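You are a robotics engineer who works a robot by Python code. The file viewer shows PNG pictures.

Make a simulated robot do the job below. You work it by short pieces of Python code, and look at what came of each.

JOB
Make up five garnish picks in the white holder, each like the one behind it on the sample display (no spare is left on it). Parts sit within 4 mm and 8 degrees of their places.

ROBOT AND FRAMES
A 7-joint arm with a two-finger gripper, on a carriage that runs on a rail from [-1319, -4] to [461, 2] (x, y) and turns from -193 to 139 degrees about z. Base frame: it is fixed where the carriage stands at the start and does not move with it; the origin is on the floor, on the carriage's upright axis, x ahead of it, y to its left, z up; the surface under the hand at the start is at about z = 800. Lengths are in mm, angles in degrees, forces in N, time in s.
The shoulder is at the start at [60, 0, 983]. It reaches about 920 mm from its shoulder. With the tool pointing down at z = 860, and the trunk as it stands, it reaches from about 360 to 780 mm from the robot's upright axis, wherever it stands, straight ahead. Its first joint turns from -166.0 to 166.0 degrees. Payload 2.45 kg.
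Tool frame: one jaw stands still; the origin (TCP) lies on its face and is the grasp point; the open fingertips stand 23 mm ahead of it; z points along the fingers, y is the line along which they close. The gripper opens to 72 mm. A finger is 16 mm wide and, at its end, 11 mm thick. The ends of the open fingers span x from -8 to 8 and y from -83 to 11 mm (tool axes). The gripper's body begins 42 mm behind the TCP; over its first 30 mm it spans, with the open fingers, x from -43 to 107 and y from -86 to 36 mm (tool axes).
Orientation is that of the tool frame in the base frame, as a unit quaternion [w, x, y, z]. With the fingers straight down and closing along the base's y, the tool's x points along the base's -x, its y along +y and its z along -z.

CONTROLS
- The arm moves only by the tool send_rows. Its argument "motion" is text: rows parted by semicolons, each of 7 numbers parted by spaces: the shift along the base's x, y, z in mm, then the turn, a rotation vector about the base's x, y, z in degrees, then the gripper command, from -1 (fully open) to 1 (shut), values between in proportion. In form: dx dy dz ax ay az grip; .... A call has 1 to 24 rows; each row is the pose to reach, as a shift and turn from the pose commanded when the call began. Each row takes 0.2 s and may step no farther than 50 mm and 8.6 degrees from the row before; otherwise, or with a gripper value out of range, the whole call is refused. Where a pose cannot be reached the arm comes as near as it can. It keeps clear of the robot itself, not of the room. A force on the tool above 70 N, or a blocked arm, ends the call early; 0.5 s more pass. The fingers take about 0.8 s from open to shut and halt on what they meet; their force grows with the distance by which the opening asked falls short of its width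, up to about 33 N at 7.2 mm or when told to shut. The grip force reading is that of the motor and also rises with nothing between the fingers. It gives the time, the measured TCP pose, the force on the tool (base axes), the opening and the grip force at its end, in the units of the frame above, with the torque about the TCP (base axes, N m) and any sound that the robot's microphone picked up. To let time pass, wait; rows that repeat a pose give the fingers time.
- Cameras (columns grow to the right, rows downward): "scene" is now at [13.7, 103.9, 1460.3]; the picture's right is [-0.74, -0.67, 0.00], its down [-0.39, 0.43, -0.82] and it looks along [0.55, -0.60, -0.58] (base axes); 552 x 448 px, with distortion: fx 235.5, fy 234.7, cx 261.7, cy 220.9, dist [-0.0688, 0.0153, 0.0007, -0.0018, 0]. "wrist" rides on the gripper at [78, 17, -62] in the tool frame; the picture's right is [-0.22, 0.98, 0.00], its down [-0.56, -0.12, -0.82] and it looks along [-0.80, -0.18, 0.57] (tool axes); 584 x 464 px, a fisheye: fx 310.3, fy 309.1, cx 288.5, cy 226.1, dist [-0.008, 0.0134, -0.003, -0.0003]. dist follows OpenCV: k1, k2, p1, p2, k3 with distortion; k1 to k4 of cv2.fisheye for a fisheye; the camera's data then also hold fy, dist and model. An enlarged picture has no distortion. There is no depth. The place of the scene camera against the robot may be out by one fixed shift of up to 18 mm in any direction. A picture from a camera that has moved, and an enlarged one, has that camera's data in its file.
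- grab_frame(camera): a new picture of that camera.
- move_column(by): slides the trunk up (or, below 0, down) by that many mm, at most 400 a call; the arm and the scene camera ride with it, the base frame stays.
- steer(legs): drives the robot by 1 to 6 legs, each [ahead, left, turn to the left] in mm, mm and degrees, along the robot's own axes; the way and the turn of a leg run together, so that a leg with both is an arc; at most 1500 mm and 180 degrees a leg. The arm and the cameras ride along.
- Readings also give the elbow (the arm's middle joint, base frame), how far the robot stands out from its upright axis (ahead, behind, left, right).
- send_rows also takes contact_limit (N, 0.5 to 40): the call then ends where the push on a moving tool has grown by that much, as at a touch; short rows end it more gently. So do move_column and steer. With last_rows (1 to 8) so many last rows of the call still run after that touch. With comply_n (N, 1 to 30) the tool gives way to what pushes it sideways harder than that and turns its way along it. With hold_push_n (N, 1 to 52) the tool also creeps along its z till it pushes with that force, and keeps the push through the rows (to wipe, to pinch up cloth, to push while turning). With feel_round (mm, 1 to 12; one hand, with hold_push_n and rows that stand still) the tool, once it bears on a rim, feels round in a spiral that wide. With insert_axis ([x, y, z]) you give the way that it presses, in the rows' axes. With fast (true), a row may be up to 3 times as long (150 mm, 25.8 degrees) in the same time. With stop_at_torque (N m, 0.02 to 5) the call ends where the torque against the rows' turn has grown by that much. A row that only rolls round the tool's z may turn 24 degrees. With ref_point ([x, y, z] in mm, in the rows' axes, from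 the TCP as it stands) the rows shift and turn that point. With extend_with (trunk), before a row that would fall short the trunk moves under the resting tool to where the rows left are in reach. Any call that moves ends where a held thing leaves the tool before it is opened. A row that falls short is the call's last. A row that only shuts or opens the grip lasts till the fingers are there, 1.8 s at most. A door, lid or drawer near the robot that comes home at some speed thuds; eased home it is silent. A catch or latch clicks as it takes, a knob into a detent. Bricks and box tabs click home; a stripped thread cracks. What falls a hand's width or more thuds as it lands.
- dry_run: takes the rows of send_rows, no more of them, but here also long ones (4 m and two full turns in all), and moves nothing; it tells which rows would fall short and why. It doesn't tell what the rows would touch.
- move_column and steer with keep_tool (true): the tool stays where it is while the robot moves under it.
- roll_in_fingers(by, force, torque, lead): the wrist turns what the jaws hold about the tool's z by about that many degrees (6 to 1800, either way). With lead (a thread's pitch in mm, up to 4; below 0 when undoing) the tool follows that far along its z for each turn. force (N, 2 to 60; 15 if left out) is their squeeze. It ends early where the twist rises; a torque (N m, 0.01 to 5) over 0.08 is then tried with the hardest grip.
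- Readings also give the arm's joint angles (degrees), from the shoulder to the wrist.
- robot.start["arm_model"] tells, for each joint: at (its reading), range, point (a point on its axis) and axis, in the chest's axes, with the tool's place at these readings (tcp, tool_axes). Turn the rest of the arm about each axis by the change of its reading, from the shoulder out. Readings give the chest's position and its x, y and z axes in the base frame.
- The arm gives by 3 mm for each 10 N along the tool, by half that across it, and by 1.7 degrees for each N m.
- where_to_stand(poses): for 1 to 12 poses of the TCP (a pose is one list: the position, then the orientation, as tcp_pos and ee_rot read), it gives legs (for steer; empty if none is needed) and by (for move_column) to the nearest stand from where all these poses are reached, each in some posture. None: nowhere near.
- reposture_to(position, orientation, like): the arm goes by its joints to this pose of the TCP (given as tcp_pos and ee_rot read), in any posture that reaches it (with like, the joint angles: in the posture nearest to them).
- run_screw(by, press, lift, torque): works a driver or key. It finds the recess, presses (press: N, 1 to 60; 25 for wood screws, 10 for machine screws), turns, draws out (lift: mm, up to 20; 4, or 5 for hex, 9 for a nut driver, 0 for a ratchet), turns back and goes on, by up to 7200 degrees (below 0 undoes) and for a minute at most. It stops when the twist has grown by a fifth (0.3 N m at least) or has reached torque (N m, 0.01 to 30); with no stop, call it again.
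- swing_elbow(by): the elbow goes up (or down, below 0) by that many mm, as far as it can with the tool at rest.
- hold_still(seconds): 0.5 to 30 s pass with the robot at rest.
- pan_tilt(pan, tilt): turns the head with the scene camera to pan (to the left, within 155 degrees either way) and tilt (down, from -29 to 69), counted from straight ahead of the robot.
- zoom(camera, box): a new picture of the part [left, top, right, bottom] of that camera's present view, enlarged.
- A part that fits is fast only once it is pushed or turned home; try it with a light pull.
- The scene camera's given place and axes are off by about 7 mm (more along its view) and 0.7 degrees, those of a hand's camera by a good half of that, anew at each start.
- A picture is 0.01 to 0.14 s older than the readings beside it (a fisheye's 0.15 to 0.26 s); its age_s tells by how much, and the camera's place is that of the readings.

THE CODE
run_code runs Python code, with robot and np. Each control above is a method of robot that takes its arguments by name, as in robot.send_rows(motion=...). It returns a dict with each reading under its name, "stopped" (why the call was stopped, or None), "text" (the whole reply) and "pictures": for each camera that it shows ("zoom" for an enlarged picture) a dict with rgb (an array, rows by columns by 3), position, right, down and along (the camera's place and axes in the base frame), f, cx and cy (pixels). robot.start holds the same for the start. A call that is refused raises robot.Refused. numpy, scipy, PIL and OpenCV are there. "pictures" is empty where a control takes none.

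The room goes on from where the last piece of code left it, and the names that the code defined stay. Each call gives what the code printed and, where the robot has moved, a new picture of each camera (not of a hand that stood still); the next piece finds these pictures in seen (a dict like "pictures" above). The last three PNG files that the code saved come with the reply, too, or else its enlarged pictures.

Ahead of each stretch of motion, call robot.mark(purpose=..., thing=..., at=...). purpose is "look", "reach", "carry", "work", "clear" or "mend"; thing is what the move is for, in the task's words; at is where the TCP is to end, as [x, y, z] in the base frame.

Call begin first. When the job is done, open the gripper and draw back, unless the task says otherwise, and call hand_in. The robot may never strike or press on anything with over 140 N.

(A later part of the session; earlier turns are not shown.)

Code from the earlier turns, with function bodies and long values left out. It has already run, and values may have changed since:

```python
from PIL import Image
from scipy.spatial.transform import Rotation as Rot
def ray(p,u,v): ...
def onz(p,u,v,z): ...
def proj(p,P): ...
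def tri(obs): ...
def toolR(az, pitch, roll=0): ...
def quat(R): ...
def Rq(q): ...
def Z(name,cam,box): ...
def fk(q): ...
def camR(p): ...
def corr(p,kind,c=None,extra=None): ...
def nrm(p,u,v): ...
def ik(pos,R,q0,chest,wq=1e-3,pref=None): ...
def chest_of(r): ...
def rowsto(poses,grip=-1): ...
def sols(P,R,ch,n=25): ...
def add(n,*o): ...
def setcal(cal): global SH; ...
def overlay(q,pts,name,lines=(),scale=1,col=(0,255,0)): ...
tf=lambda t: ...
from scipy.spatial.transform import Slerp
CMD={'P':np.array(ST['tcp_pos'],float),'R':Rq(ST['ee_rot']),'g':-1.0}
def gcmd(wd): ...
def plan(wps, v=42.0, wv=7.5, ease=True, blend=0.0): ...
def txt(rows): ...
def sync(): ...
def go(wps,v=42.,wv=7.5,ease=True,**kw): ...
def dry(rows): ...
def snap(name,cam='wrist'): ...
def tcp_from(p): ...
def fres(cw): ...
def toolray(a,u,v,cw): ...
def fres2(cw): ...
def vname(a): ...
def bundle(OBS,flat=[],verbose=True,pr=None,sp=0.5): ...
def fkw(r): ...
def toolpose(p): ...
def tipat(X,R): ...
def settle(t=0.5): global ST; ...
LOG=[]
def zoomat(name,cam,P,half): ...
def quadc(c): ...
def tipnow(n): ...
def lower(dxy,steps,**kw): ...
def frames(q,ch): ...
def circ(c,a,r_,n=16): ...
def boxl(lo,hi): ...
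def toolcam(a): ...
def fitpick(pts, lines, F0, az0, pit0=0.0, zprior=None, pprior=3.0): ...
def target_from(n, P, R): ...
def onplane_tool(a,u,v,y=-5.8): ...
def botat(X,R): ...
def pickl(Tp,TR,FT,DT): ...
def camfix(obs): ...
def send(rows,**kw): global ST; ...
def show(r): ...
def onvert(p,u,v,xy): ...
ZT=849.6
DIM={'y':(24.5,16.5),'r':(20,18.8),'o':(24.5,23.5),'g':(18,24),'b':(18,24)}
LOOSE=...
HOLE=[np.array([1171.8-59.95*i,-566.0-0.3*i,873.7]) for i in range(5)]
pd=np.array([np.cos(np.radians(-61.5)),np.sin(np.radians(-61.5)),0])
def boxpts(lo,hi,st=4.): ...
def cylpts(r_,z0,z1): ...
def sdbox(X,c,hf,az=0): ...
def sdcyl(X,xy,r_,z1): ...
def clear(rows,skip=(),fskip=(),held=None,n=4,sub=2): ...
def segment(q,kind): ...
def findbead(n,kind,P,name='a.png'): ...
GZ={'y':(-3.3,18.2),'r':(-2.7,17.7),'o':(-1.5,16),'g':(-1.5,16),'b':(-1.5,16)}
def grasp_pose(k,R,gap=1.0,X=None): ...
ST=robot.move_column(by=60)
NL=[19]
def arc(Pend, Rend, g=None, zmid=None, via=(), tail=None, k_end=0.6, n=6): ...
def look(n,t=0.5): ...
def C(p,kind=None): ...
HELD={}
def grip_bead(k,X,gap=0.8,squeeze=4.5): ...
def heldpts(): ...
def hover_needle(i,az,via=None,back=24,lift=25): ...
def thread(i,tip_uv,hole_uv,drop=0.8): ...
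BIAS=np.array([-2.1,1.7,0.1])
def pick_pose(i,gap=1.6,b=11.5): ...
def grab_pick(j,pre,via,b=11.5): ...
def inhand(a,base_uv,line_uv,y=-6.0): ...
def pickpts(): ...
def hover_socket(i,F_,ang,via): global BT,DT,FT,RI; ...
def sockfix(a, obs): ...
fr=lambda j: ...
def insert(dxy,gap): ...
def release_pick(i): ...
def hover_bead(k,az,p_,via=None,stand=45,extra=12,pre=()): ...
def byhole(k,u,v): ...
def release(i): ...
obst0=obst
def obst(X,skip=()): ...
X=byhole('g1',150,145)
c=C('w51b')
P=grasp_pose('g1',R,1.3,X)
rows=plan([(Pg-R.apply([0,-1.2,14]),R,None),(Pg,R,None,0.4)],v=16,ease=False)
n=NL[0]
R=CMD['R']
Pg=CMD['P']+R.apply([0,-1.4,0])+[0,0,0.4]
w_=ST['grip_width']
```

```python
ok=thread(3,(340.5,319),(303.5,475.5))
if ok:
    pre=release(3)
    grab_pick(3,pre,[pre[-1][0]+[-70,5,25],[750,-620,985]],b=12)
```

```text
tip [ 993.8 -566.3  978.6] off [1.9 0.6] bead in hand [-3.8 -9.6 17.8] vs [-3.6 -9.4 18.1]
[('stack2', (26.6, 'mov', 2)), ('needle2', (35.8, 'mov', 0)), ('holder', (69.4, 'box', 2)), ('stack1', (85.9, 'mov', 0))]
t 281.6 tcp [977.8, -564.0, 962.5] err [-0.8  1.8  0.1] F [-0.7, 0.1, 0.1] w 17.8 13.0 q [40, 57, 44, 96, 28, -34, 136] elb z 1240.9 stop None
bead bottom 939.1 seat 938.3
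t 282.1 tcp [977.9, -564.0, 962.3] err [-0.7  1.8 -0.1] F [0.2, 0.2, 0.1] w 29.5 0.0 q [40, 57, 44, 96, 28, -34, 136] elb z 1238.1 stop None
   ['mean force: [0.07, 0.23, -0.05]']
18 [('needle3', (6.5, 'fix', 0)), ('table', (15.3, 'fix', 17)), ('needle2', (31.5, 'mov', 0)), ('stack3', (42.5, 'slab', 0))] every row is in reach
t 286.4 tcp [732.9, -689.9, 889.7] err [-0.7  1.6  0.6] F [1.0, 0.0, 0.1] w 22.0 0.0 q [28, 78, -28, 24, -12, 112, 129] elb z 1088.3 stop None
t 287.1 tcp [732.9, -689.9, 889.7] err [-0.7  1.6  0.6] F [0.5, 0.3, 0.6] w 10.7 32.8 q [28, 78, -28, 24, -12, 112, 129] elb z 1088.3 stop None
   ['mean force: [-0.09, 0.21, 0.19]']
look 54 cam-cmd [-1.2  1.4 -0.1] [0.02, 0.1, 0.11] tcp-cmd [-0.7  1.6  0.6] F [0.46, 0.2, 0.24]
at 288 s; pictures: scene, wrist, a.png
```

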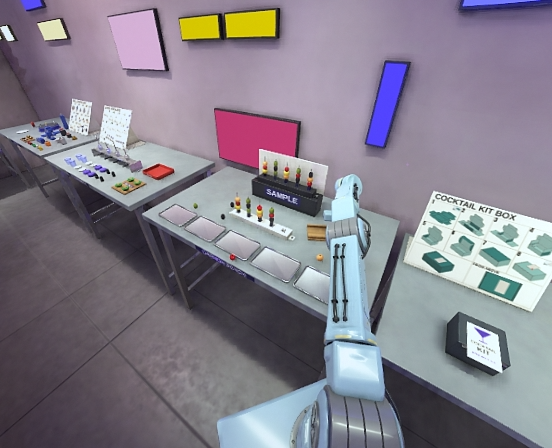

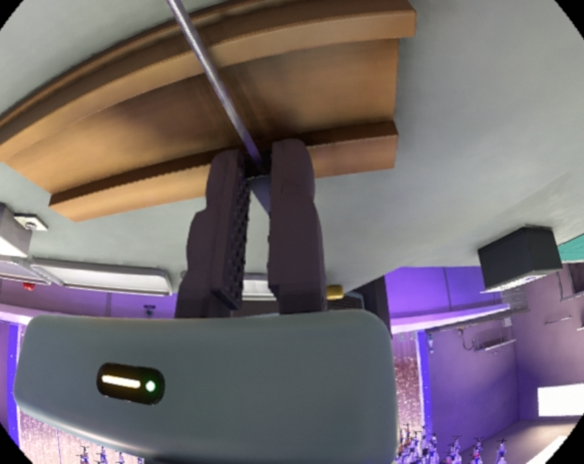

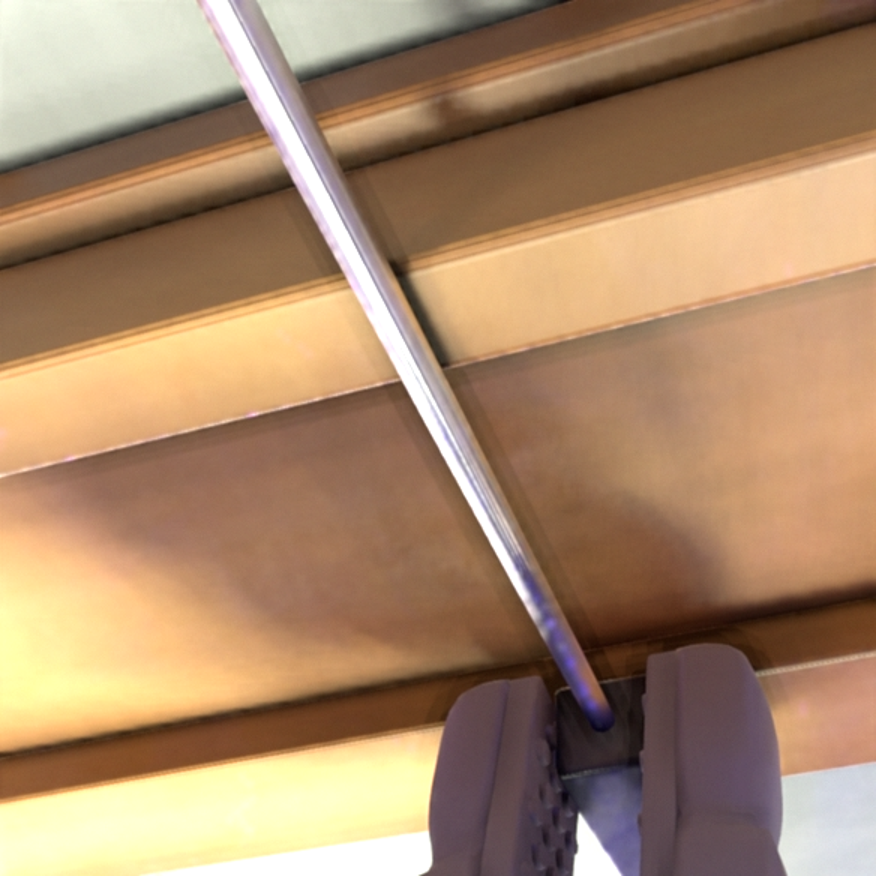

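```python
Q0,ang=inhand('w54a',(601/1.5,718/1.5),(229/1.5,0),-6.1)
FT=np.array([4.2,-6.1,18.3]);DT=np.array([np.cos(np.radians(11.6)),0,-np.sin(np.radians(11.6))]);BT=FT-36*DT
RI=toolR(-89.7,11.6);Pe=botat(HOLE[4]+[0,0,3.5],RI)-BIAS;Pin=botat(HOLE[4]+[0,0,-14.5],RI)-BIAS
P0=CMD['P'].copy();r0=[(P0+[0,0,8]-1*pd,CMD['R'],1.),(P0+[0,0,26]-8*pd,CMD['R'],1.)]
keep=dict(CMD);CMD['P']=r0[-1][0];rowsA=r0+plan(arc(Pe+[0,2,22],RI,via=[P0+[-5,50,110],[840,-500,1010],[920,-530,980]])+[(Pe,RI,None,0.28)],v=44,wv=8);CMD.update(keep)
print(dry(rowsA+[(Pin,RI,1.)]))
ch=chest_of(ST);q=np.array(ST['joint angles'])
for P,R,g in rowsA[1::2]+[(Pin,RI,1.)]:
    q,e,ea=ik(P,R,q,ch,wq=0.05);print(q.round(),round(e,1),round(ea,1),frames(q,ch)[0][3].round())
```

```text
base [ 4.4 -6.1 18.1] angle 11.5 d 18.64 19.23 prior d 19.06
every row is in reach
[ 27.  74. -28.  30. -12. 111. 128.] 0.0 0.0 [ 663. -404. 1120.]
[ 19.  61. -30.  55.  -2.  90. 136.] 0.1 0.0 [ 693. -355. 1211.]
[  8.  50. -34.  78.  11.  60. 148.] 0.0 0.0 [ 719. -288. 1281.]
[ -3.  44. -38.  93.  21.  35. 160.] 0.0 0.0 [ 742. -227. 1314.]
[-15.  44. -43. 102.  32.  13. 172.] 0.0 0.0 [ 774. -176. 1314.]
[-24.  49. -47. 105.  54.  -6. 172.] 0.0 0.0 [ 814. -138. 1288.]
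[-19.  50. -31. 104.  74. -38. 172.] 0.1 0.1 [ 814. -163. 1276.]
[ 20.  58.  29.  99.  79. -95. 172.] 0.4 0.2 [ 713. -331. 1232.]
[  24.   64.   35.   97.   76. -101.  172.] 0.0 0.0 [ 705. -358. 1193.]
[  27.   69.   41.   96.   74. -106.  172.] 0.0 0.0 [ 694. -378. 1160.]
at 288 s; pictures: scene, wrist
```

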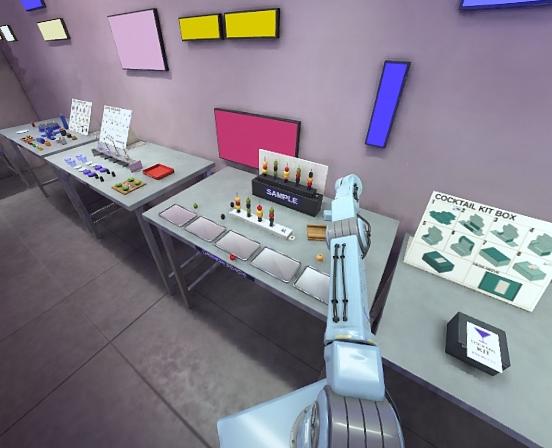

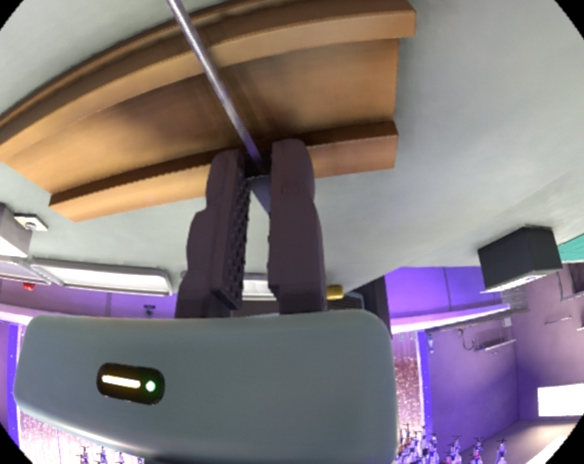

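```python
keep=dict(CMD);CMD['P']=r0[-1][0]
wps=[(P0+[8,35,70],toolR(-60,88),None),(np.array([800,-585,990.]),toolR(-55,62),None),(np.array([860,-540,985.]),toolR(-55,36),None),(np.array([900,-530,965.]),toolR(-68,18),None),(Pe+[-3,5,30],toolR(-86,12),None),(Pe+[0,1,18],RI,None,0.7),(Pe,RI,None,0.25)]
rowsB=r0+plan(wps,v=44,wv=8);CMD.update(keep)
print(len(rowsB),dry(rowsB+[(Pin,RI,1.)]),clear(rowsB[1:],held=pickpts(),fskip=('rack',)),clear([(Pin+BIAS,RI,1.)],sub=1))
q=np.array(ST['joint angles'])
for P,R,g in rowsB[1::2]+[(Pin,RI,1.)]:
    q,e,ea=ik(P,R,q,ch,wq=0.05);print(q.round(),round(e,1),round(ea,1),frames(q,ch)[0][3].round())
```

```text
19 every row is in reach [('holder', (3.3, 'held', 17)), ('table', (25.4, 'held', 0)), ('trays', (26.5, 'box', 17)), ('stack3', (29.6, 'mov', 17))] [('holder', (8.5, 'fix', 0)), ('trays', (8.9, 'box', 0)), ('table', (11.5, 'box', 0)), ('stack3', (32.2, 'mov', 0))]
[ 27.  74. -28.  30. -12. 111. 128.] 0.0 0.0 [ 663. -404. 1120.]
[ 20.  58. -28.  59.   3.  80. 134.] 0.1 0.0 [ 687. -351. 1226.]
[ 14.  46. -25.  82.  18.  50. 136.] 0.0 0.0 [ 689. -293. 1299.]
[ 16.  37. -12.  98.  33.  20. 135.] 0.0 0.0 [ 661. -261. 1344.]
[ 31.  36.  15. 109.  28. -15. 152.] 0.0 0.0 [ 614. -282. 1349.]
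[ 27.  40.  18. 114.  35. -44. 167.] 0.0 0.0 [ 640. -291. 1330.]
[ 24.  48.  23. 112.  52. -72. 172.] 0.0 0.0 [ 673. -314. 1288.]
[ 21.  57.  28. 101.  73. -90. 172.] 0.0 0.0 [ 708. -331. 1237.]
[  24.   64.   35.   97.   76. -101.  172.] 0.0 0.0 [ 705. -358. 1193.]
[  27.   69.   41.   96.   74. -106.  172.] 0.0 0.0 [ 694. -378. 1160.]
at 288 s; pictures: scene, wrist
```

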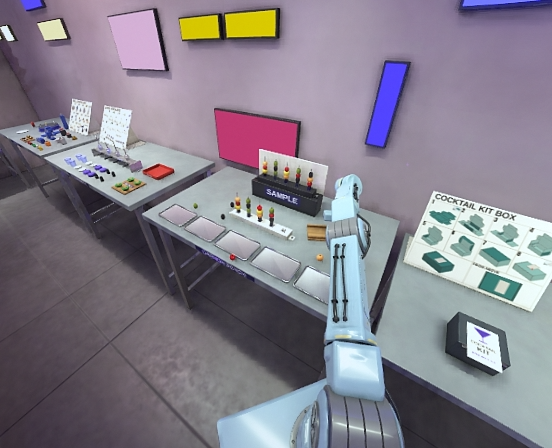

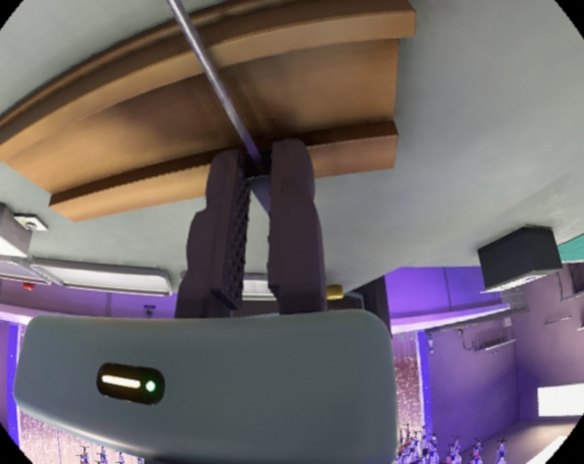

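```python
robot.mark(purpose='carry',thing='pick, into socket 5 of the white holder',at=Pin.tolist())
send(rowsB);NL[0]+=1;n=NL[0];look(n)
q=Z('w%df'%n,'wrist',[235,165,305,235]);q2=Z('w%da'%n,'wrist',[290,110,530,310]);q3=Z('w%dn'%n,'wrist',[130,10,330,210])
W_=Image.new('RGB',(1184,584));W_.paste(Image.fromarray(np.clip(q['rgb']*1.3,0,255).astype(np.uint8)).crop((0,0,384,584)),(0,0));W_.paste(Image.fromarray(q2['rgb']).crop((0,0,400,584)),(384,0));W_.paste(Image.fromarray(q3['rgb']).crop((100,0,500,584)),(784,0));W_.save('a.png')
```

```text
t 292.1 tcp [926.7, -550.4, 913.1] err [-1.2 -0.2  0.4] F [-0.6, 0.4, 0.3] w 10.7 32.2 q [25, 65, 36, 97, 75, -102, 172] elb z 1187.7 stop None
look 55 cam-cmd [-2.4  1.7 -1.5] [0.18, -0.2, 0.14] tcp-cmd [-1.2 -0.1  0.5] F [0.26, -0.18, -0.44]
at 293 s; pictures: scene, wrist, a.png
```

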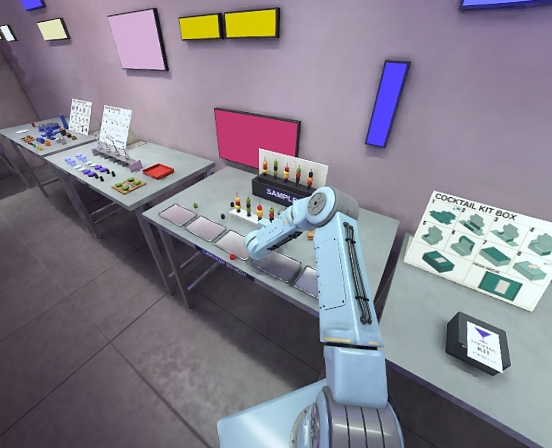

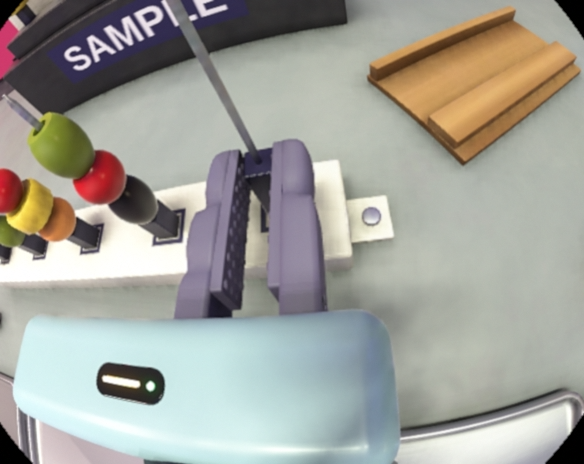

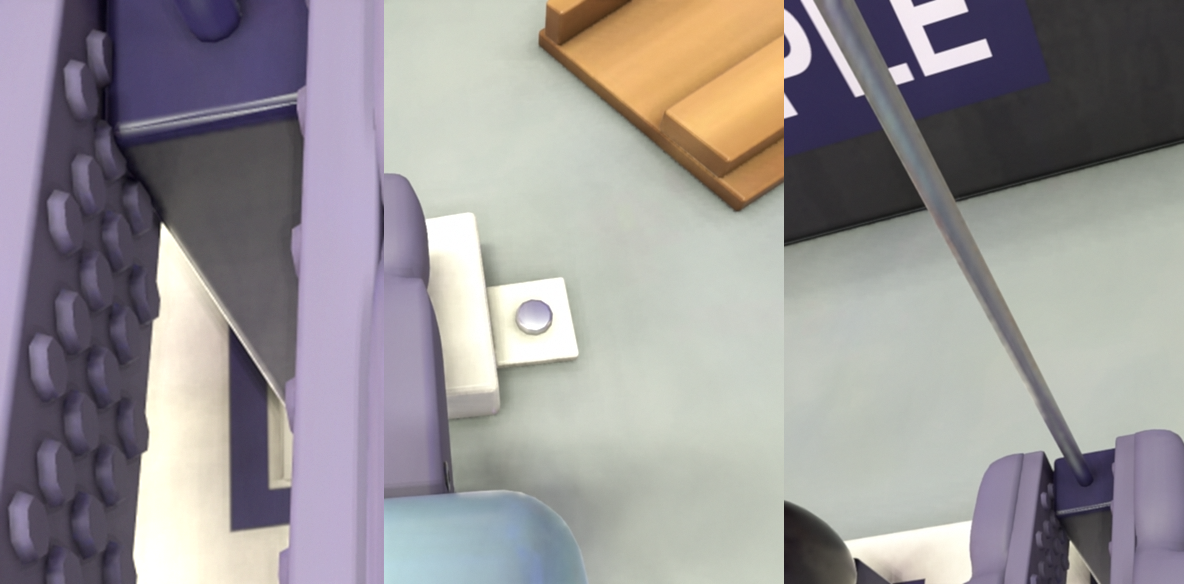

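```python
def rel(a,uv,i,F_):
    L=[l for l in LOG if l[0]==int(vname(a)[1:])][-1];b=L[1]+BIAS+L[2].apply(np.array(F_)-36*DT);s_=onz(C(a),*uv,873.7)-[9.6,9.6,0];print(a,'foot-socket',(b-s_).round(2).tolist(),'socket-nominal',(s_-HOLE[i]).round(2).tolist());return b-s_
e3=rel('w46f',(231,495),3,(3.0,-6.1,18.6));e4=rel('w55f',(232,531),4,FT)
print(inhand('w55n',(401,479),(151,0),-6.1),inhand('w45n',(402.5,483),(153,0),-6.1))
scr=onz(C('w45a'),392,286,857.3)-(onz(C('w45a'),*quadc([(181.5,245),(263.5,233),(282.5,303),(195.5,314)]),873.7)-HOLE[4]);print('screw',scr,onz(C('w55a'),150,316,857.3)-scr)
print('corr',(e3+[0.5,0.15,0]-e4).round(2).tolist())
```

```text
w46f foot-socket [-0.75, 0.25, 0.2] socket-nominal [0.8, 0.1, 0.0]
w55f foot-socket [-1.32, -1.32, 3.5] socket-nominal [1.32, 1.32, 0.0]
base [ 4.2 -6.1 18.2] angle 11.8 d 18.7 18.92 prior d 42.67
base [ 3.3 -6.1 18.2] angle 11.3 d 18.47 19.29 prior d 42.67
(array([ 4.2, -6.1, 18.2]), np.float64(11.802629762887777)) (array([ 3.3, -6.1, 18.2]), np.float64(11.280735350862724))
screw [ 890.5 -565.7  857.3] [0.4 0.6 0. ]
corr [1.07, 1.72, -3.3]
at 293 s; pictures: none, as the robot has not moved
```

```python
dep=insert((1.05,1.4),2.8)
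if dep>13:
    pre=release_pick(4)
    for az in(-32,-45,-55):
        R=toolR(az,47);print(az,clear([(grasp_pose('r2',R)+[0,0,1],R,gcmd(31))],fskip=('r2',),sub=1))
```

```text
t 295.6 tcp [927.2, -547.2, 894.1] err [-1.8  1.6  0.4] F [-0.2, 0.3, 1.8] w 10.7 33.1 q [27, 69, 41, 96, 74, -107, 173] elb z 1160.9 stop None
depth 16.2 F [-0.2, 0.3, 1.8] [-0.01, -0.05, 0.0]
t 296.2 tcp [928.2, -547.8, 892.8] err [-0.8  1.  -1.7] F [0.0, 0.0, -0.7] w 24.7 0.1 q [27, 69, 41, 96, 74, -107, 173] elb z 1160.9 stop None
-32 [('trays', (-1.7, 'fix', 0)), ('table', (3.1, 'fix', 0)), ('r2', (46.4, 'slab', 0)), ('stack3', (167.0, 'cam', 0))]
-45 [('trays', (-1.9, 'fix', 0)), ('table', (3.1, 'fix', 0)), ('r2', (46.4, 'slab', 0)), ('stack3', (169.1, 'cam', 0))]
-55 [('trays', (-1.9, 'fix', 0)), ('table', (3.1, 'fix', 0)), ('r2', (46.4, 'slab', 0)), ('stack3', (173.0, 'cam', 0))]
at 296 s; pictures: scene, wrist
```

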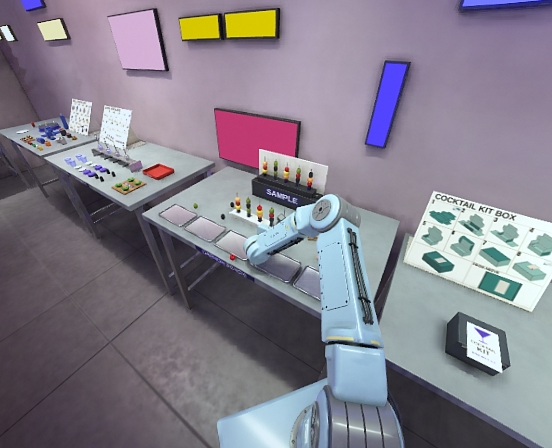

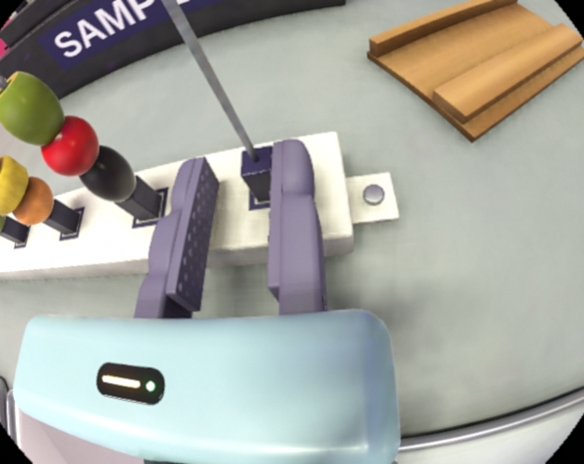

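```python
GZ['r']=(-2.5,18.0)
for az,p_ in[(-90,35),(-85,35),(-80,30),(-85,45),(-88,30)]:
    R=toolR(az,p_);P=grasp_pose('r2',R,1.1)+[0,0,0.5]
    seq=pre+[(pre[-1][0]+[30,90,30],toolR(az,p_*0.8),0.),(P-BIAS-R.apply([0,0,45]),R,0.),(P-BIAS,R,0.)]
    q=np.array(ST['joint angles'])
    for s_ in seq:q,e,ea=ik(s_[0],s_[1],q,ch,wq=0.05)
    print(az,p_,clear([(P,R,gcmd(31))],fskip=('r2',),sub=1,n=2),robot.dry_run(motion=txt(seq))['text'],q.round())
```

```text
-90 35 [('table', (2.7, 'fix', 0)), ('trays', (2.8, 'fix', 0))] would fall short: row 4, 5, 6 (row 4: joint 6, 7 at its end (1 is at the shoulder); short by 46.0 mm and 7.0 degrees; another posture of the arm reaches the last pose; with extend_with the robot looks for a place from which the rows are in reach) [ -5.  57.  25. 101. 106. -82. 171.]
-85 35 [('trays', (0.8, 'fix', 0)), ('table', (2.7, 'fix', 0))] every row is in reach [ -2.  57.  27. 104. 100. -82. 171.]
-80 30 [('trays', (0.6, 'fix', 0)), ('table', (2.8, 'fix', 0))] would fall short: row 5 (row 5: joint 7 at its end (1 is at the shoulder); short by 106.0 mm and 4.0 degrees; another posture of the arm reaches the last pose; with extend_with the robot looks for a place from which the rows are in reach) [-41.  57. -27. 107.  94. -39. 172.]
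-85 45 [('trays', (0.8, 'fix', 0)), ('table', (2.7, 'mov', 0))] every row is in reach [  22.   76.   68.  102.  102. -115.  168.]
-88 30 [('trays', (2.2, 'fix', 0)), ('table', (2.8, 'fix', 0))] would fall short: row 4, 5, 6 (row 4: joint 6, 7 at its end (1 is at the shoulder); short by 39.0 mm and 5.0 degrees; another posture of the arm reaches the last pose; with extend_with the robot looks for a place from which the rows are in reach) [-20.  55.   4. 102. 105. -69. 172.]
at 296 s; pictures: scene, wrist
```

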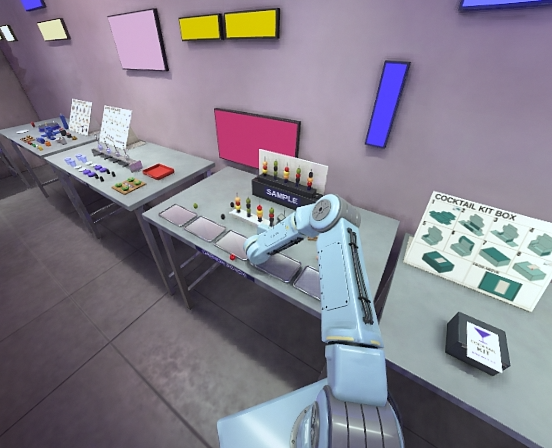

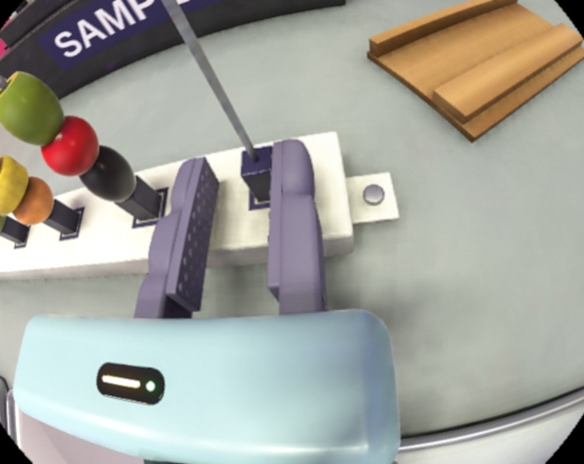

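```python
GZ['r']=(0.0,18.9)
R=toolR(-88,60);P=grasp_pose('r2',R,1.1);print(clear([(P,R,gcmd(31))],fskip=('r2',),sub=1,n=3))
q=np.array(ST['joint angles']);q,e,ea=ik(P,R,q,ch,wq=0.05);print(q.round())
X,wd=hover_bead('r2',-88,60,pre=pre,extra=10,via=[pre[-1][0]+[10,50,55],LOOSE['r2']+[-30,30,110]])
print(robot.dry_run(motion=txt([(P-BIAS,R,0.)]))['text'])
```

```text
[('trays', (-0.4, 'fix', 0)), ('table', (2.0, 'fix', 0)), ('r2', (47.4, 'slab', 0))]
[ 23.  70.  65.  98. 110. -96. 155.]
12 [('r2', (27.8, 'fix', 8)), ('needle4', (36.9, 'fix', 0)), ('stack3', (37.6, 'mov', 0)), ('trays', (37.8, 'box', 0))] every row is in reach
t 299.1 tcp [1006.9, -308.3, 914.5] err [-0.4  1.7  0.1] F [0.0, 0.1, 0.6] w 30.8 0.1 q [25, 75, 78, 100, 116, -114, 163] elb z 1140.9 stop None
look 56 cam-cmd [-1.3  2.2 -0. ] [0.02, -0.2, 0.02] tcp-cmd [-0.6  1.6  0.3] F [-0.1, 0.18, 0.18]
bead [1020.1 -339.9  859.2] off [ 0.3 -0.1] width 21.1
every row is in reach
at 300 s; pictures: scene, wrist, a.png
```

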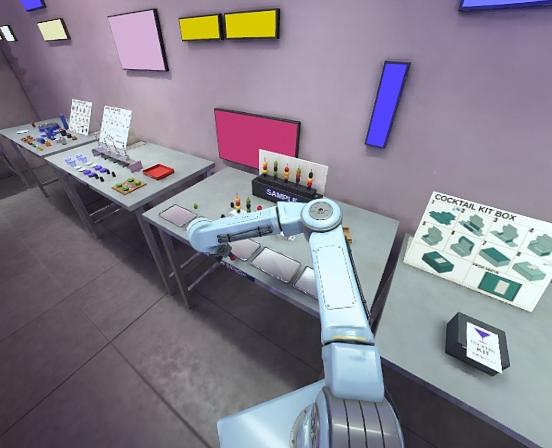

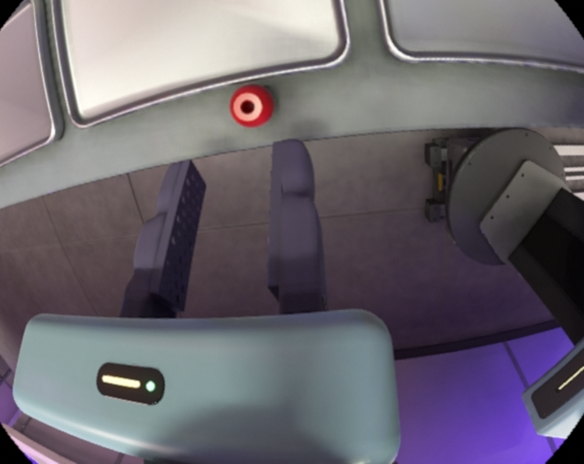

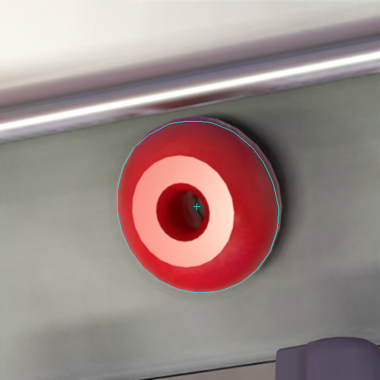

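```python
X=byhole('r2',183,212);c=C('w56b');rim=[onz(c,u*584/380,v*584/380,858) for u,v in[(0,143),(380,75)]];print(rim)
def obst(X,skip=()):
    o=obst0(X,skip);Y=X.copy();Y[:,0]=(Y[:,0]-1052+90)%180-90
    d=np.abs(Y[:,:2]-[0,-406])-np.array([85,54.8])+10;s2=np.linalg.norm(np.maximum(d,0),axis=1)+np.minimum(d.max(1),0)-10
    def ex(a,b): return np.hypot(np.maximum(a,0),np.maximum(b,0))+np.minimum(np.maximum(a,b),0)
    t=np.minimum(ex(np.abs(s2+2)-2,X[:,2]-860),ex(s2,X[:,2]-854));o['trays']=np.where(np.abs(X[:,0]-1052)<450,t,99)
    return o
grip_bead('r2',X,gap=1.1)
hover_needle(4,-50,via=[CMD['P']+[-5,5,110],[905,-480,1030]])
```

```text
by hole [1019.9 -339.8  859.2]
[array([1045. , -351.5,  858. ]), array([ 994.3, -351.3,  858. ])]
[('trays', (-0.1, 'fix', 2)), ('table', (1.9, 'fix', 2)), ('r2', (46.5, 'slab', 2)), ('stack3', (162.0, 'cam', 2))]
Traceback (most recent call last):
  File "code104", line 8, in <module>
    grip_bead('r2',X,gap=1.1)
    ~~~~~~~~~^^^^^^^^^^^^^^^^
  File "code54", line 14, in grip_bead
    cl=clear(rows,fskip=(k,));print(cl);assert cl[0][1][0]>0.7
                                               ^^^^^^^^^^^^^^^
AssertionError
at 300 s; pictures: none, as the robot has not moved
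```

```python
def grip_bead(k,X,gap=0.8,squeeze=4.5):
    R=CMD['R'];Pg=grasp_pose(k,R,gap,X)-BIAS
    rows=plan([(Pg-R.apply([0,-1.0,14]),R,None),(Pg,R,None,0.5)],v=20,ease=False)
    cl=clear([(P+BIAS,R_,g) for P,R_,g in rows],fskip=(k,));print(cl);assert cl[0][1][0]>0.7
    send(rows+[(Pg,R,CMD['g'])]);send([(Pg,R,gcmd(DIM[k[0]][0]-squeeze))])
    w_=ST['grip_width'];assert abs(w_-DIM[k[0]][0])<3 and ST['grip_force']>5
    HELD.update(k=k,c=np.array([GZ[k[0]][0],-w_/2,GZ[k[0]][1]]),up=R.inv().apply([0,0,1.]),p=float(np.degrees(np.arcsin(-R.apply([0,0,1.])[2]))))
    LOOSE.pop(k)
grip_bead('r2',X+[0,0.2,0],gap=1.1)
hover_needle(4,-50,via=[CMD['P']+[-5,8,110],[905,-480,1030]])
```

```text
[('trays', (1.8, 'fix', 2)), ('table', (2.0, 'fix', 2)), ('r2', (47.5, 'slab', 2)), ('stack3', (163.8, 'cam', 2))]
t 300.6 tcp [1009.4, -330.4, 876.4] err [-0.6  1.9  0.9] F [-0.5, 0.2, -0.3] w 30.8 0.1 q [26, 80, 77, 98, 109, -112, 160] elb z 1106.4 stop None
t 301.4 tcp [1009.3, -330.4, 876.6] err [-0.7  1.9  1.1] F [-0.4, -0.4, -0.1] w 19.4 13.1 q [26, 80, 77, 98, 109, -112, 160] elb z 1106.4 stop None
   ['mean force: [0.06, 0.25, 0.13]']
10 [('trays', (6.2, 'held', 0)), ('needle4', (12.5, 'held', 8)), ('stack3', (55.6, 'mov', 8)), ('needle3', (57.2, 'mov', 8))] every row is in reach
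t 303.9 tcp [904.0, -548.9, 1009.7] err [-1.2  0.6 -0.7] F [0.1, -0.1, 0.5] w 19.4 12.6 q [52, 90, 110, 90, 103, -109, 81] elb z 1056.2 stop None
look 57 cam-cmd [-2.4  2.1 -0.4] [0.02, 0.43, 0.02] tcp-cmd [-1.2  0.9 -0.6] F [-0.05, 0.51, -0.04]
pred tip [305.9 261.9] pred hole [307.6 499.6]
at 304 s; pictures: scene, wrist, b.png
```

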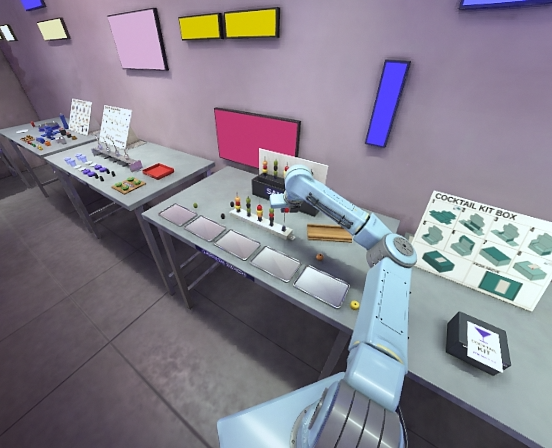

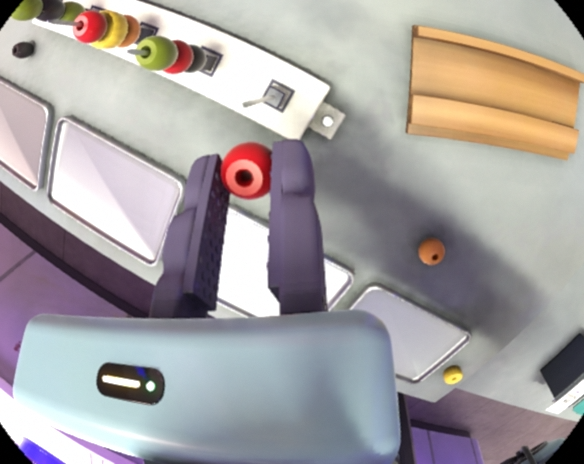

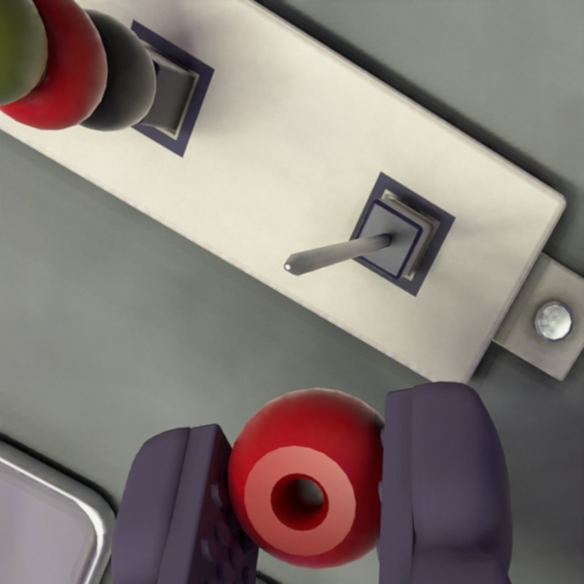

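```python
ok=thread(4,(287.5,266.5),(300,502))
if ok: pre=release(4)
print(ST['elbow'])
R=toolR(-58,47);P=grasp_pose('o3',R);print(clear([(P,R,gcmd(34))],fskip=('o3',),sub=1))
q=np.array(ST['joint angles'])
for t in(0.25,0.5,0.75,1):
    q,e,ea=ik(CMD['P']+(P-CMD['P'])*t,Slerp([0,1],Rot.concatenate([CMD['R'],R]))(t),q,ch,wq=0.05);print(q.round(),frames(q,ch)[0][3].round())
```

```text
tip [ 933.9 -565.5  978.6] off [1.9 1.7] bead in hand [ -0.1 -10.6  18.8] vs [ 0.  -9.7 18.9]
[('holder', (24.1, 'fix', 2)), ('stack3', (25.8, 'mov', 0)), ('needle3', (35.6, 'mov', 0)), ('table', (48.3, 'fix', 2))]
t 309.8 tcp [920.5, -568.1, 922.2] err [-0.4 -0.3  0.3] F [0.5, -0.5, -0.4] w 19.4 12.5 q [51, 99, 108, 87, 91, -104, 76] elb z 989.3 stop None
bead bottom 896.3 seat 895.3
t 310.3 tcp [920.4, -568.2, 922.1] err [-0.5 -0.4  0.2] F [0.1, -0.7, 1.0] w 31.3 0.0 q [51, 99, 108, 87, 91, -104, 76] elb z 989.3 stop None
   ['mean force: [-0.28, 0.17, -0.11]']
[553.9, -436.3, 989.3]
[('table', (2.2, 'fix', 0)), ('trays', (15.5, 'box', 0)), ('o3', (41.1, 'slab', 0)), ('rack', (87.4, 'fix', 0))]
[  58.  102.  107.   99.   87. -104.   81.] [ 502. -436.  968.]
[  65.  105.  105.  109.   83. -105.   85.] [ 453. -428.  945.]
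[  73.  109.  104.  117.   79. -106.   87.] [ 405. -412.  920.]
[  81.  113.  102.  125.   74. -106.   87.] [ 361. -386.  892.]
at 310 s; pictures: scene, wrist
```

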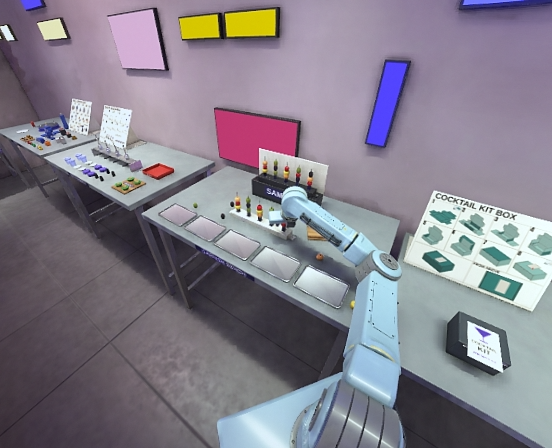

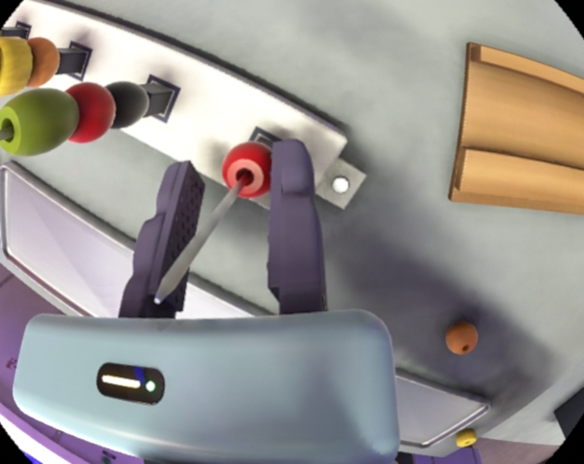

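```python
R=CMD['R'];pre2=pre+[(pre[-1][0]+[-14,17,12],R,pre[-1][2])]
send(pre2)
robot.mark(purpose='reach',thing='orange garnish piece',at=(P-BIAS).tolist())
ST=robot.swing_elbow(by=190);show(ST);print(ST['elbow'])
R=toolR(-58,47);q=np.array(ST['joint angles'])
for t in(0.5,1):
    q,e,ea=ik(CMD['P']+(P-CMD['P'])*t,Slerp([0,1],Rot.concatenate([CMD['R'],R]))(t),q,ch,wq=0.05);print(q.round(),frames(q,ch)[0][3].round())
el=frames(q,ch)[0][3][2];assert el>1050
X,wd=hover_bead('o3',-58,47,pre=[(CMD['P']+[-8,8,3],CMD['R'],CMD['g'])],extra=10,via=[CMD['P']+[-70,35,15],LOOSE['o3']+[-20,55,85]])
```

```text
t 311.6 tcp [891.1, -536.2, 963.5] err [-0.3  0.7 -0. ] F [-0.5, -0.2, 1.1] w 31.3 0.0 q [55, 95, 108, 97, 98, -108, 84] elb z 1021.3 stop None
t 313.5 tcp [890.9, -536.3, 963.7] err [-0.5  0.6  0.2] F [0.3, 0.3, 0.3] w 31.3 0.1 q [55, 64, 73, 96, 105, -62, 75] elb z 1206.0 stop None
[522.0, -407.6, 1206.0]
[ 67.  69.  74. 113.  82. -62.  92.] [ 442. -415. 1177.]
[ 79.  78.  74. 125.  63. -68. 104.] [ 358. -408. 1118.]
7 [('o3', (22.0, 'fix', 5)), ('trays', (31.8, 'mov', 5)), ('table', (35.0, 'fix', 5)), ('needle4', (51.7, 'mov', 0))] every row is in reach
t 315.4 tcp [715.0, -496.7, 906.6] err [ 0.3  0.1 -0.3] F [0.9, -0.5, -1.4] w 34.9 0.0 q [81, 68, 72, 130, 64, -63, 109] elb z 1182.2 stop None
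look 58 cam-cmd [-1.9  0.7 -1.8] [0.14, 0.29, 0.21] tcp-cmd [ 0.2  0.1 -0.7] F [-0.03, 0.43, -0.15]
bead [ 748.2 -520.3  861.4] off [1.2 1.1] width 24.9
at 316 s; pictures: scene, wrist, a.png
```

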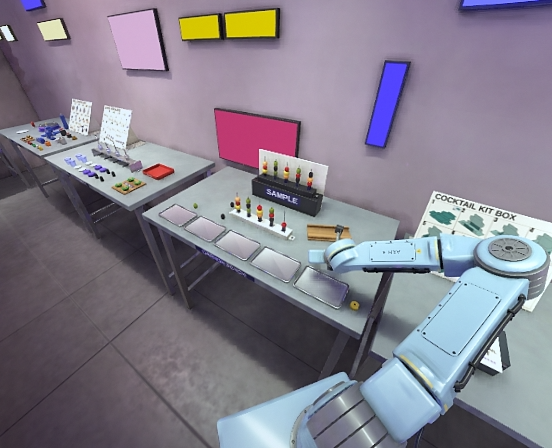

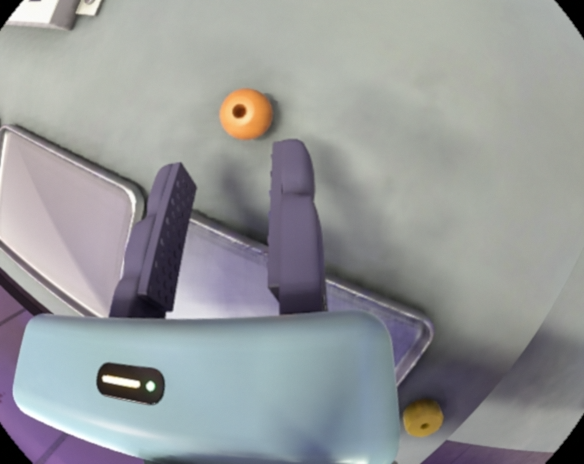

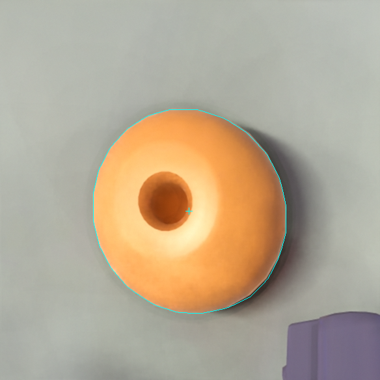

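```python
grip_bead('o3',X+[0,0,0.3],gap=0.8)
hover_needle(4,-50,via=[CMD['P']+[0,0,110],[870,-510,1030]])
```

```text
[('table', (2.5, 'fix', 2)), ('trays', (15.8, 'box', 2)), ('o3', (41.5, 'slab', 2)), ('rack', (87.8, 'fix', 2))]
t 316.8 tcp [733.5, -520.1, 873.3] err [-0.5  0.5 -1. ] F [-0.4, 0.8, 0.1] w 34.9 0.1 q [77, 72, 69, 124, 61, -62, 108] elb z 1149.8 stop None
t 317.6 tcp [733.4, -520.0, 873.4] err [-0.6  0.6 -0.9] F [-0.4, -0.6, 0.2] w 23.1 12.6 q [77, 72, 69, 124, 61, -62, 108] elb z 1149.8 stop None
   ['mean force: [-0.12, 0.27, -0.18]']
9 [('needle4', (11.5, 'held', 7)), ('trays', (31.0, 'box', 0)), ('needle3', (55.0, 'mov', 7)), ('stack3', (55.0, 'mov', 7))] every row is in reach
t 319.8 tcp [903.6, -549.5, 1008.8] err [ 0.1  0.9 -0.2] F [0.4, 0.4, -0.2] w 23.1 12.9 q [57, 61, 74, 99, 90, -55, 83] elb z 1225.8 stop None
look 59 cam-cmd [-1.2  0.4 -1.8] [0.1, 0.27, -0.12] tcp-cmd [-0.3  1.1 -0.3] F [0.35, -0.27, -0.08]
pred tip [315.3 320. ] pred hole [284.2 512.9]
at 320 s; pictures: scene, wrist, b.png
```

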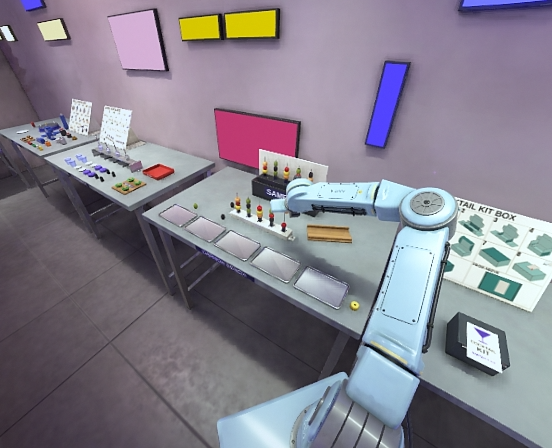

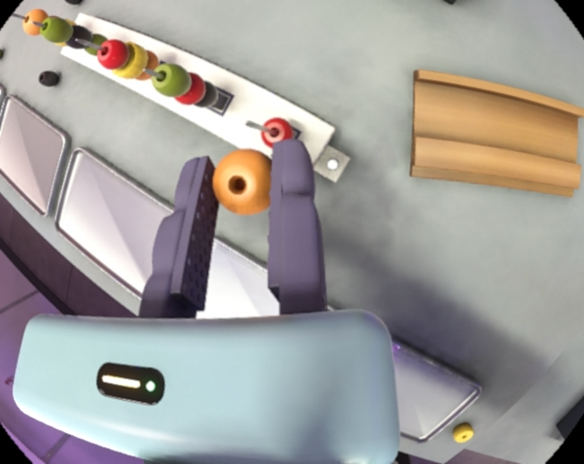

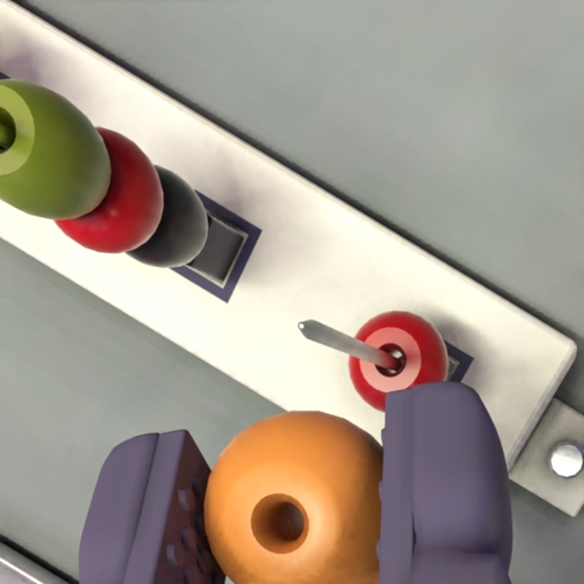

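```python
ok=thread(4,(301.5,325.5),(280,523.5))
if ok:
    pre=release(4)
    X,wd=hover_bead('b1',-35,44,pre=pre,extra=10,via=[pre[-1][0]+[-10,90,25],LOOSE['b1']+[-110,65,85]])
```

```text
tip [ 933.3 -565.6  978.6] off [1.3 1.6] bead in hand [ -2.3 -12.3  15.3] vs [ -1.5 -11.6  16. ]
[('stack3', (22.1, 'mov', 1)), ('needle3', (31.9, 'mov', 1)), ('holder', (43.4, 'fix', 2)), ('table', (67.6, 'fix', 2))]
t 324.9 tcp [918.5, -567.7, 939.3] err [-1.4  1.4 -0.2] F [0.1, -0.1, -0.5] w 23.1 12.9 q [53, 69, 70, 95, 81, -54, 86] elb z 1173.5 stop None
bead bottom 914.8 seat 914.3
t 325.5 tcp [918.7, -567.6, 939.3] err [-1.2  1.5 -0.2] F [-0.6, 0.2, -0.2] w 34.4 0.0 q [54, 69, 70, 95, 81, -54, 86] elb z 1173.5 stop None
   ['mean force: [0.08, -0.05, 0.15]']
13 [('needle4', (17.3, 'fix', 0)), ('stack4', (17.4, 'fix', 0)), ('b1', (23.2, 'fix', 9)), ('trays', (24.5, 'mov', 9))] every row is in reach
t 328.6 tcp [1177.8, -492.8, 904.3] err [ 0.1  2.4 -0.7] F [0.2, 0.3, 0.0] w 30.2 0.0 q [20, 83, 72, 56, 87, -50, 61] elb z 1079.6 stop None
look 60 cam-cmd [-2.5 -0.3 -0.8] [0.04, 0.21, -0.02] tcp-cmd [-0.1  2.1 -0.9] F [-0.18, -0.03, -0.23]
bead [1218.2 -507.6  861.6] off [0.4 0.2] width 18.9
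at 329 s; pictures: scene, wrist, a.png
```

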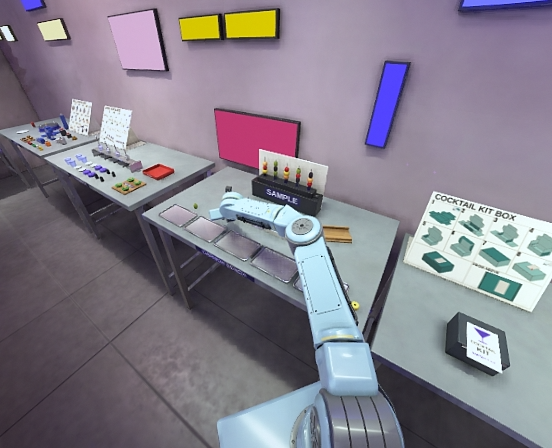

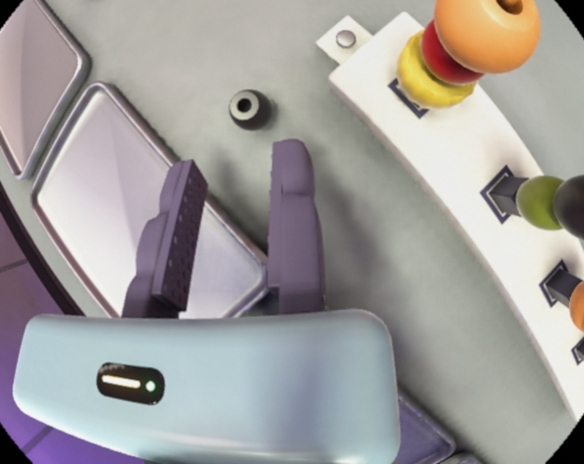

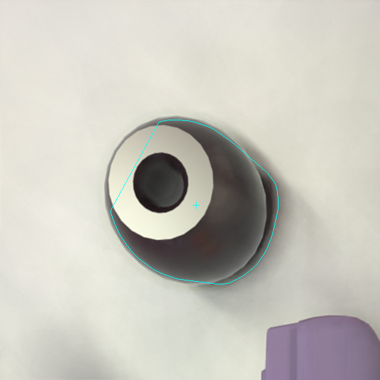

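```python
X=byhole('b1',160.5,182.5)
grip_bead('b1',X,gap=1.1)
hover_needle(4,-47,via=[CMD['P']+[-20,35,100],[1000,-450,1030],[880,-500,1030]])
```

```text
by hole [1219.2 -506.9  861.6]
[('table', (2.5, 'fix', 2)), ('trays', (12.0, 'box', 2)), ('holder', (16.4, 'fix', 1)), ('stack0', (27.1, 'cam', 2))]
t 330.1 tcp [1205.8, -508.2, 873.7] err [-0.8  3.1  0. ] F [-0.5, -0.5, 0.3] w 30.2 0.1 q [12, 89, 74, 37, 92, -47, 46] elb z 1041.2 stop None
t 331.1 tcp [1204.8, -511.4, 873.9] err [-1.8 -0.1  0.2] F [0.2, -0.2, 0.8] w 18.2 15.3 q [12, 89, 74, 38, 92, -46, 46] elb z 1041.7 stop None
   ['mean force: [-0.18, -0.01, -0.05]']
12 [('needle4', (13.2, 'held', 10)), ('holder', (17.5, 'fix', 0)), ('trays', (26.7, 'box', 0)), ('stack0', (30.2, 'slab', 0))] every row is in reach
t 333.9 tcp [902.5, -549.2, 1009.3] err [-1.4  0.7  0.6] F [-0.2, -0.7, 0.6] w 18.2 15.2 q [59, 63, 76, 101, 84, -53, 83] elb z 1217.8 stop None
look 61 cam-cmd [-3.2 -0.1 -1.9] [-0.02, -0.17, -0.02] tcp-cmd [-1.3  1.1  0.7] F [0.12, 0.3, 0.21]
pred tip [336.5 325.3] pred hole [303.7 503.9]
at 334 s; pictures: scene, wrist, b.png
```

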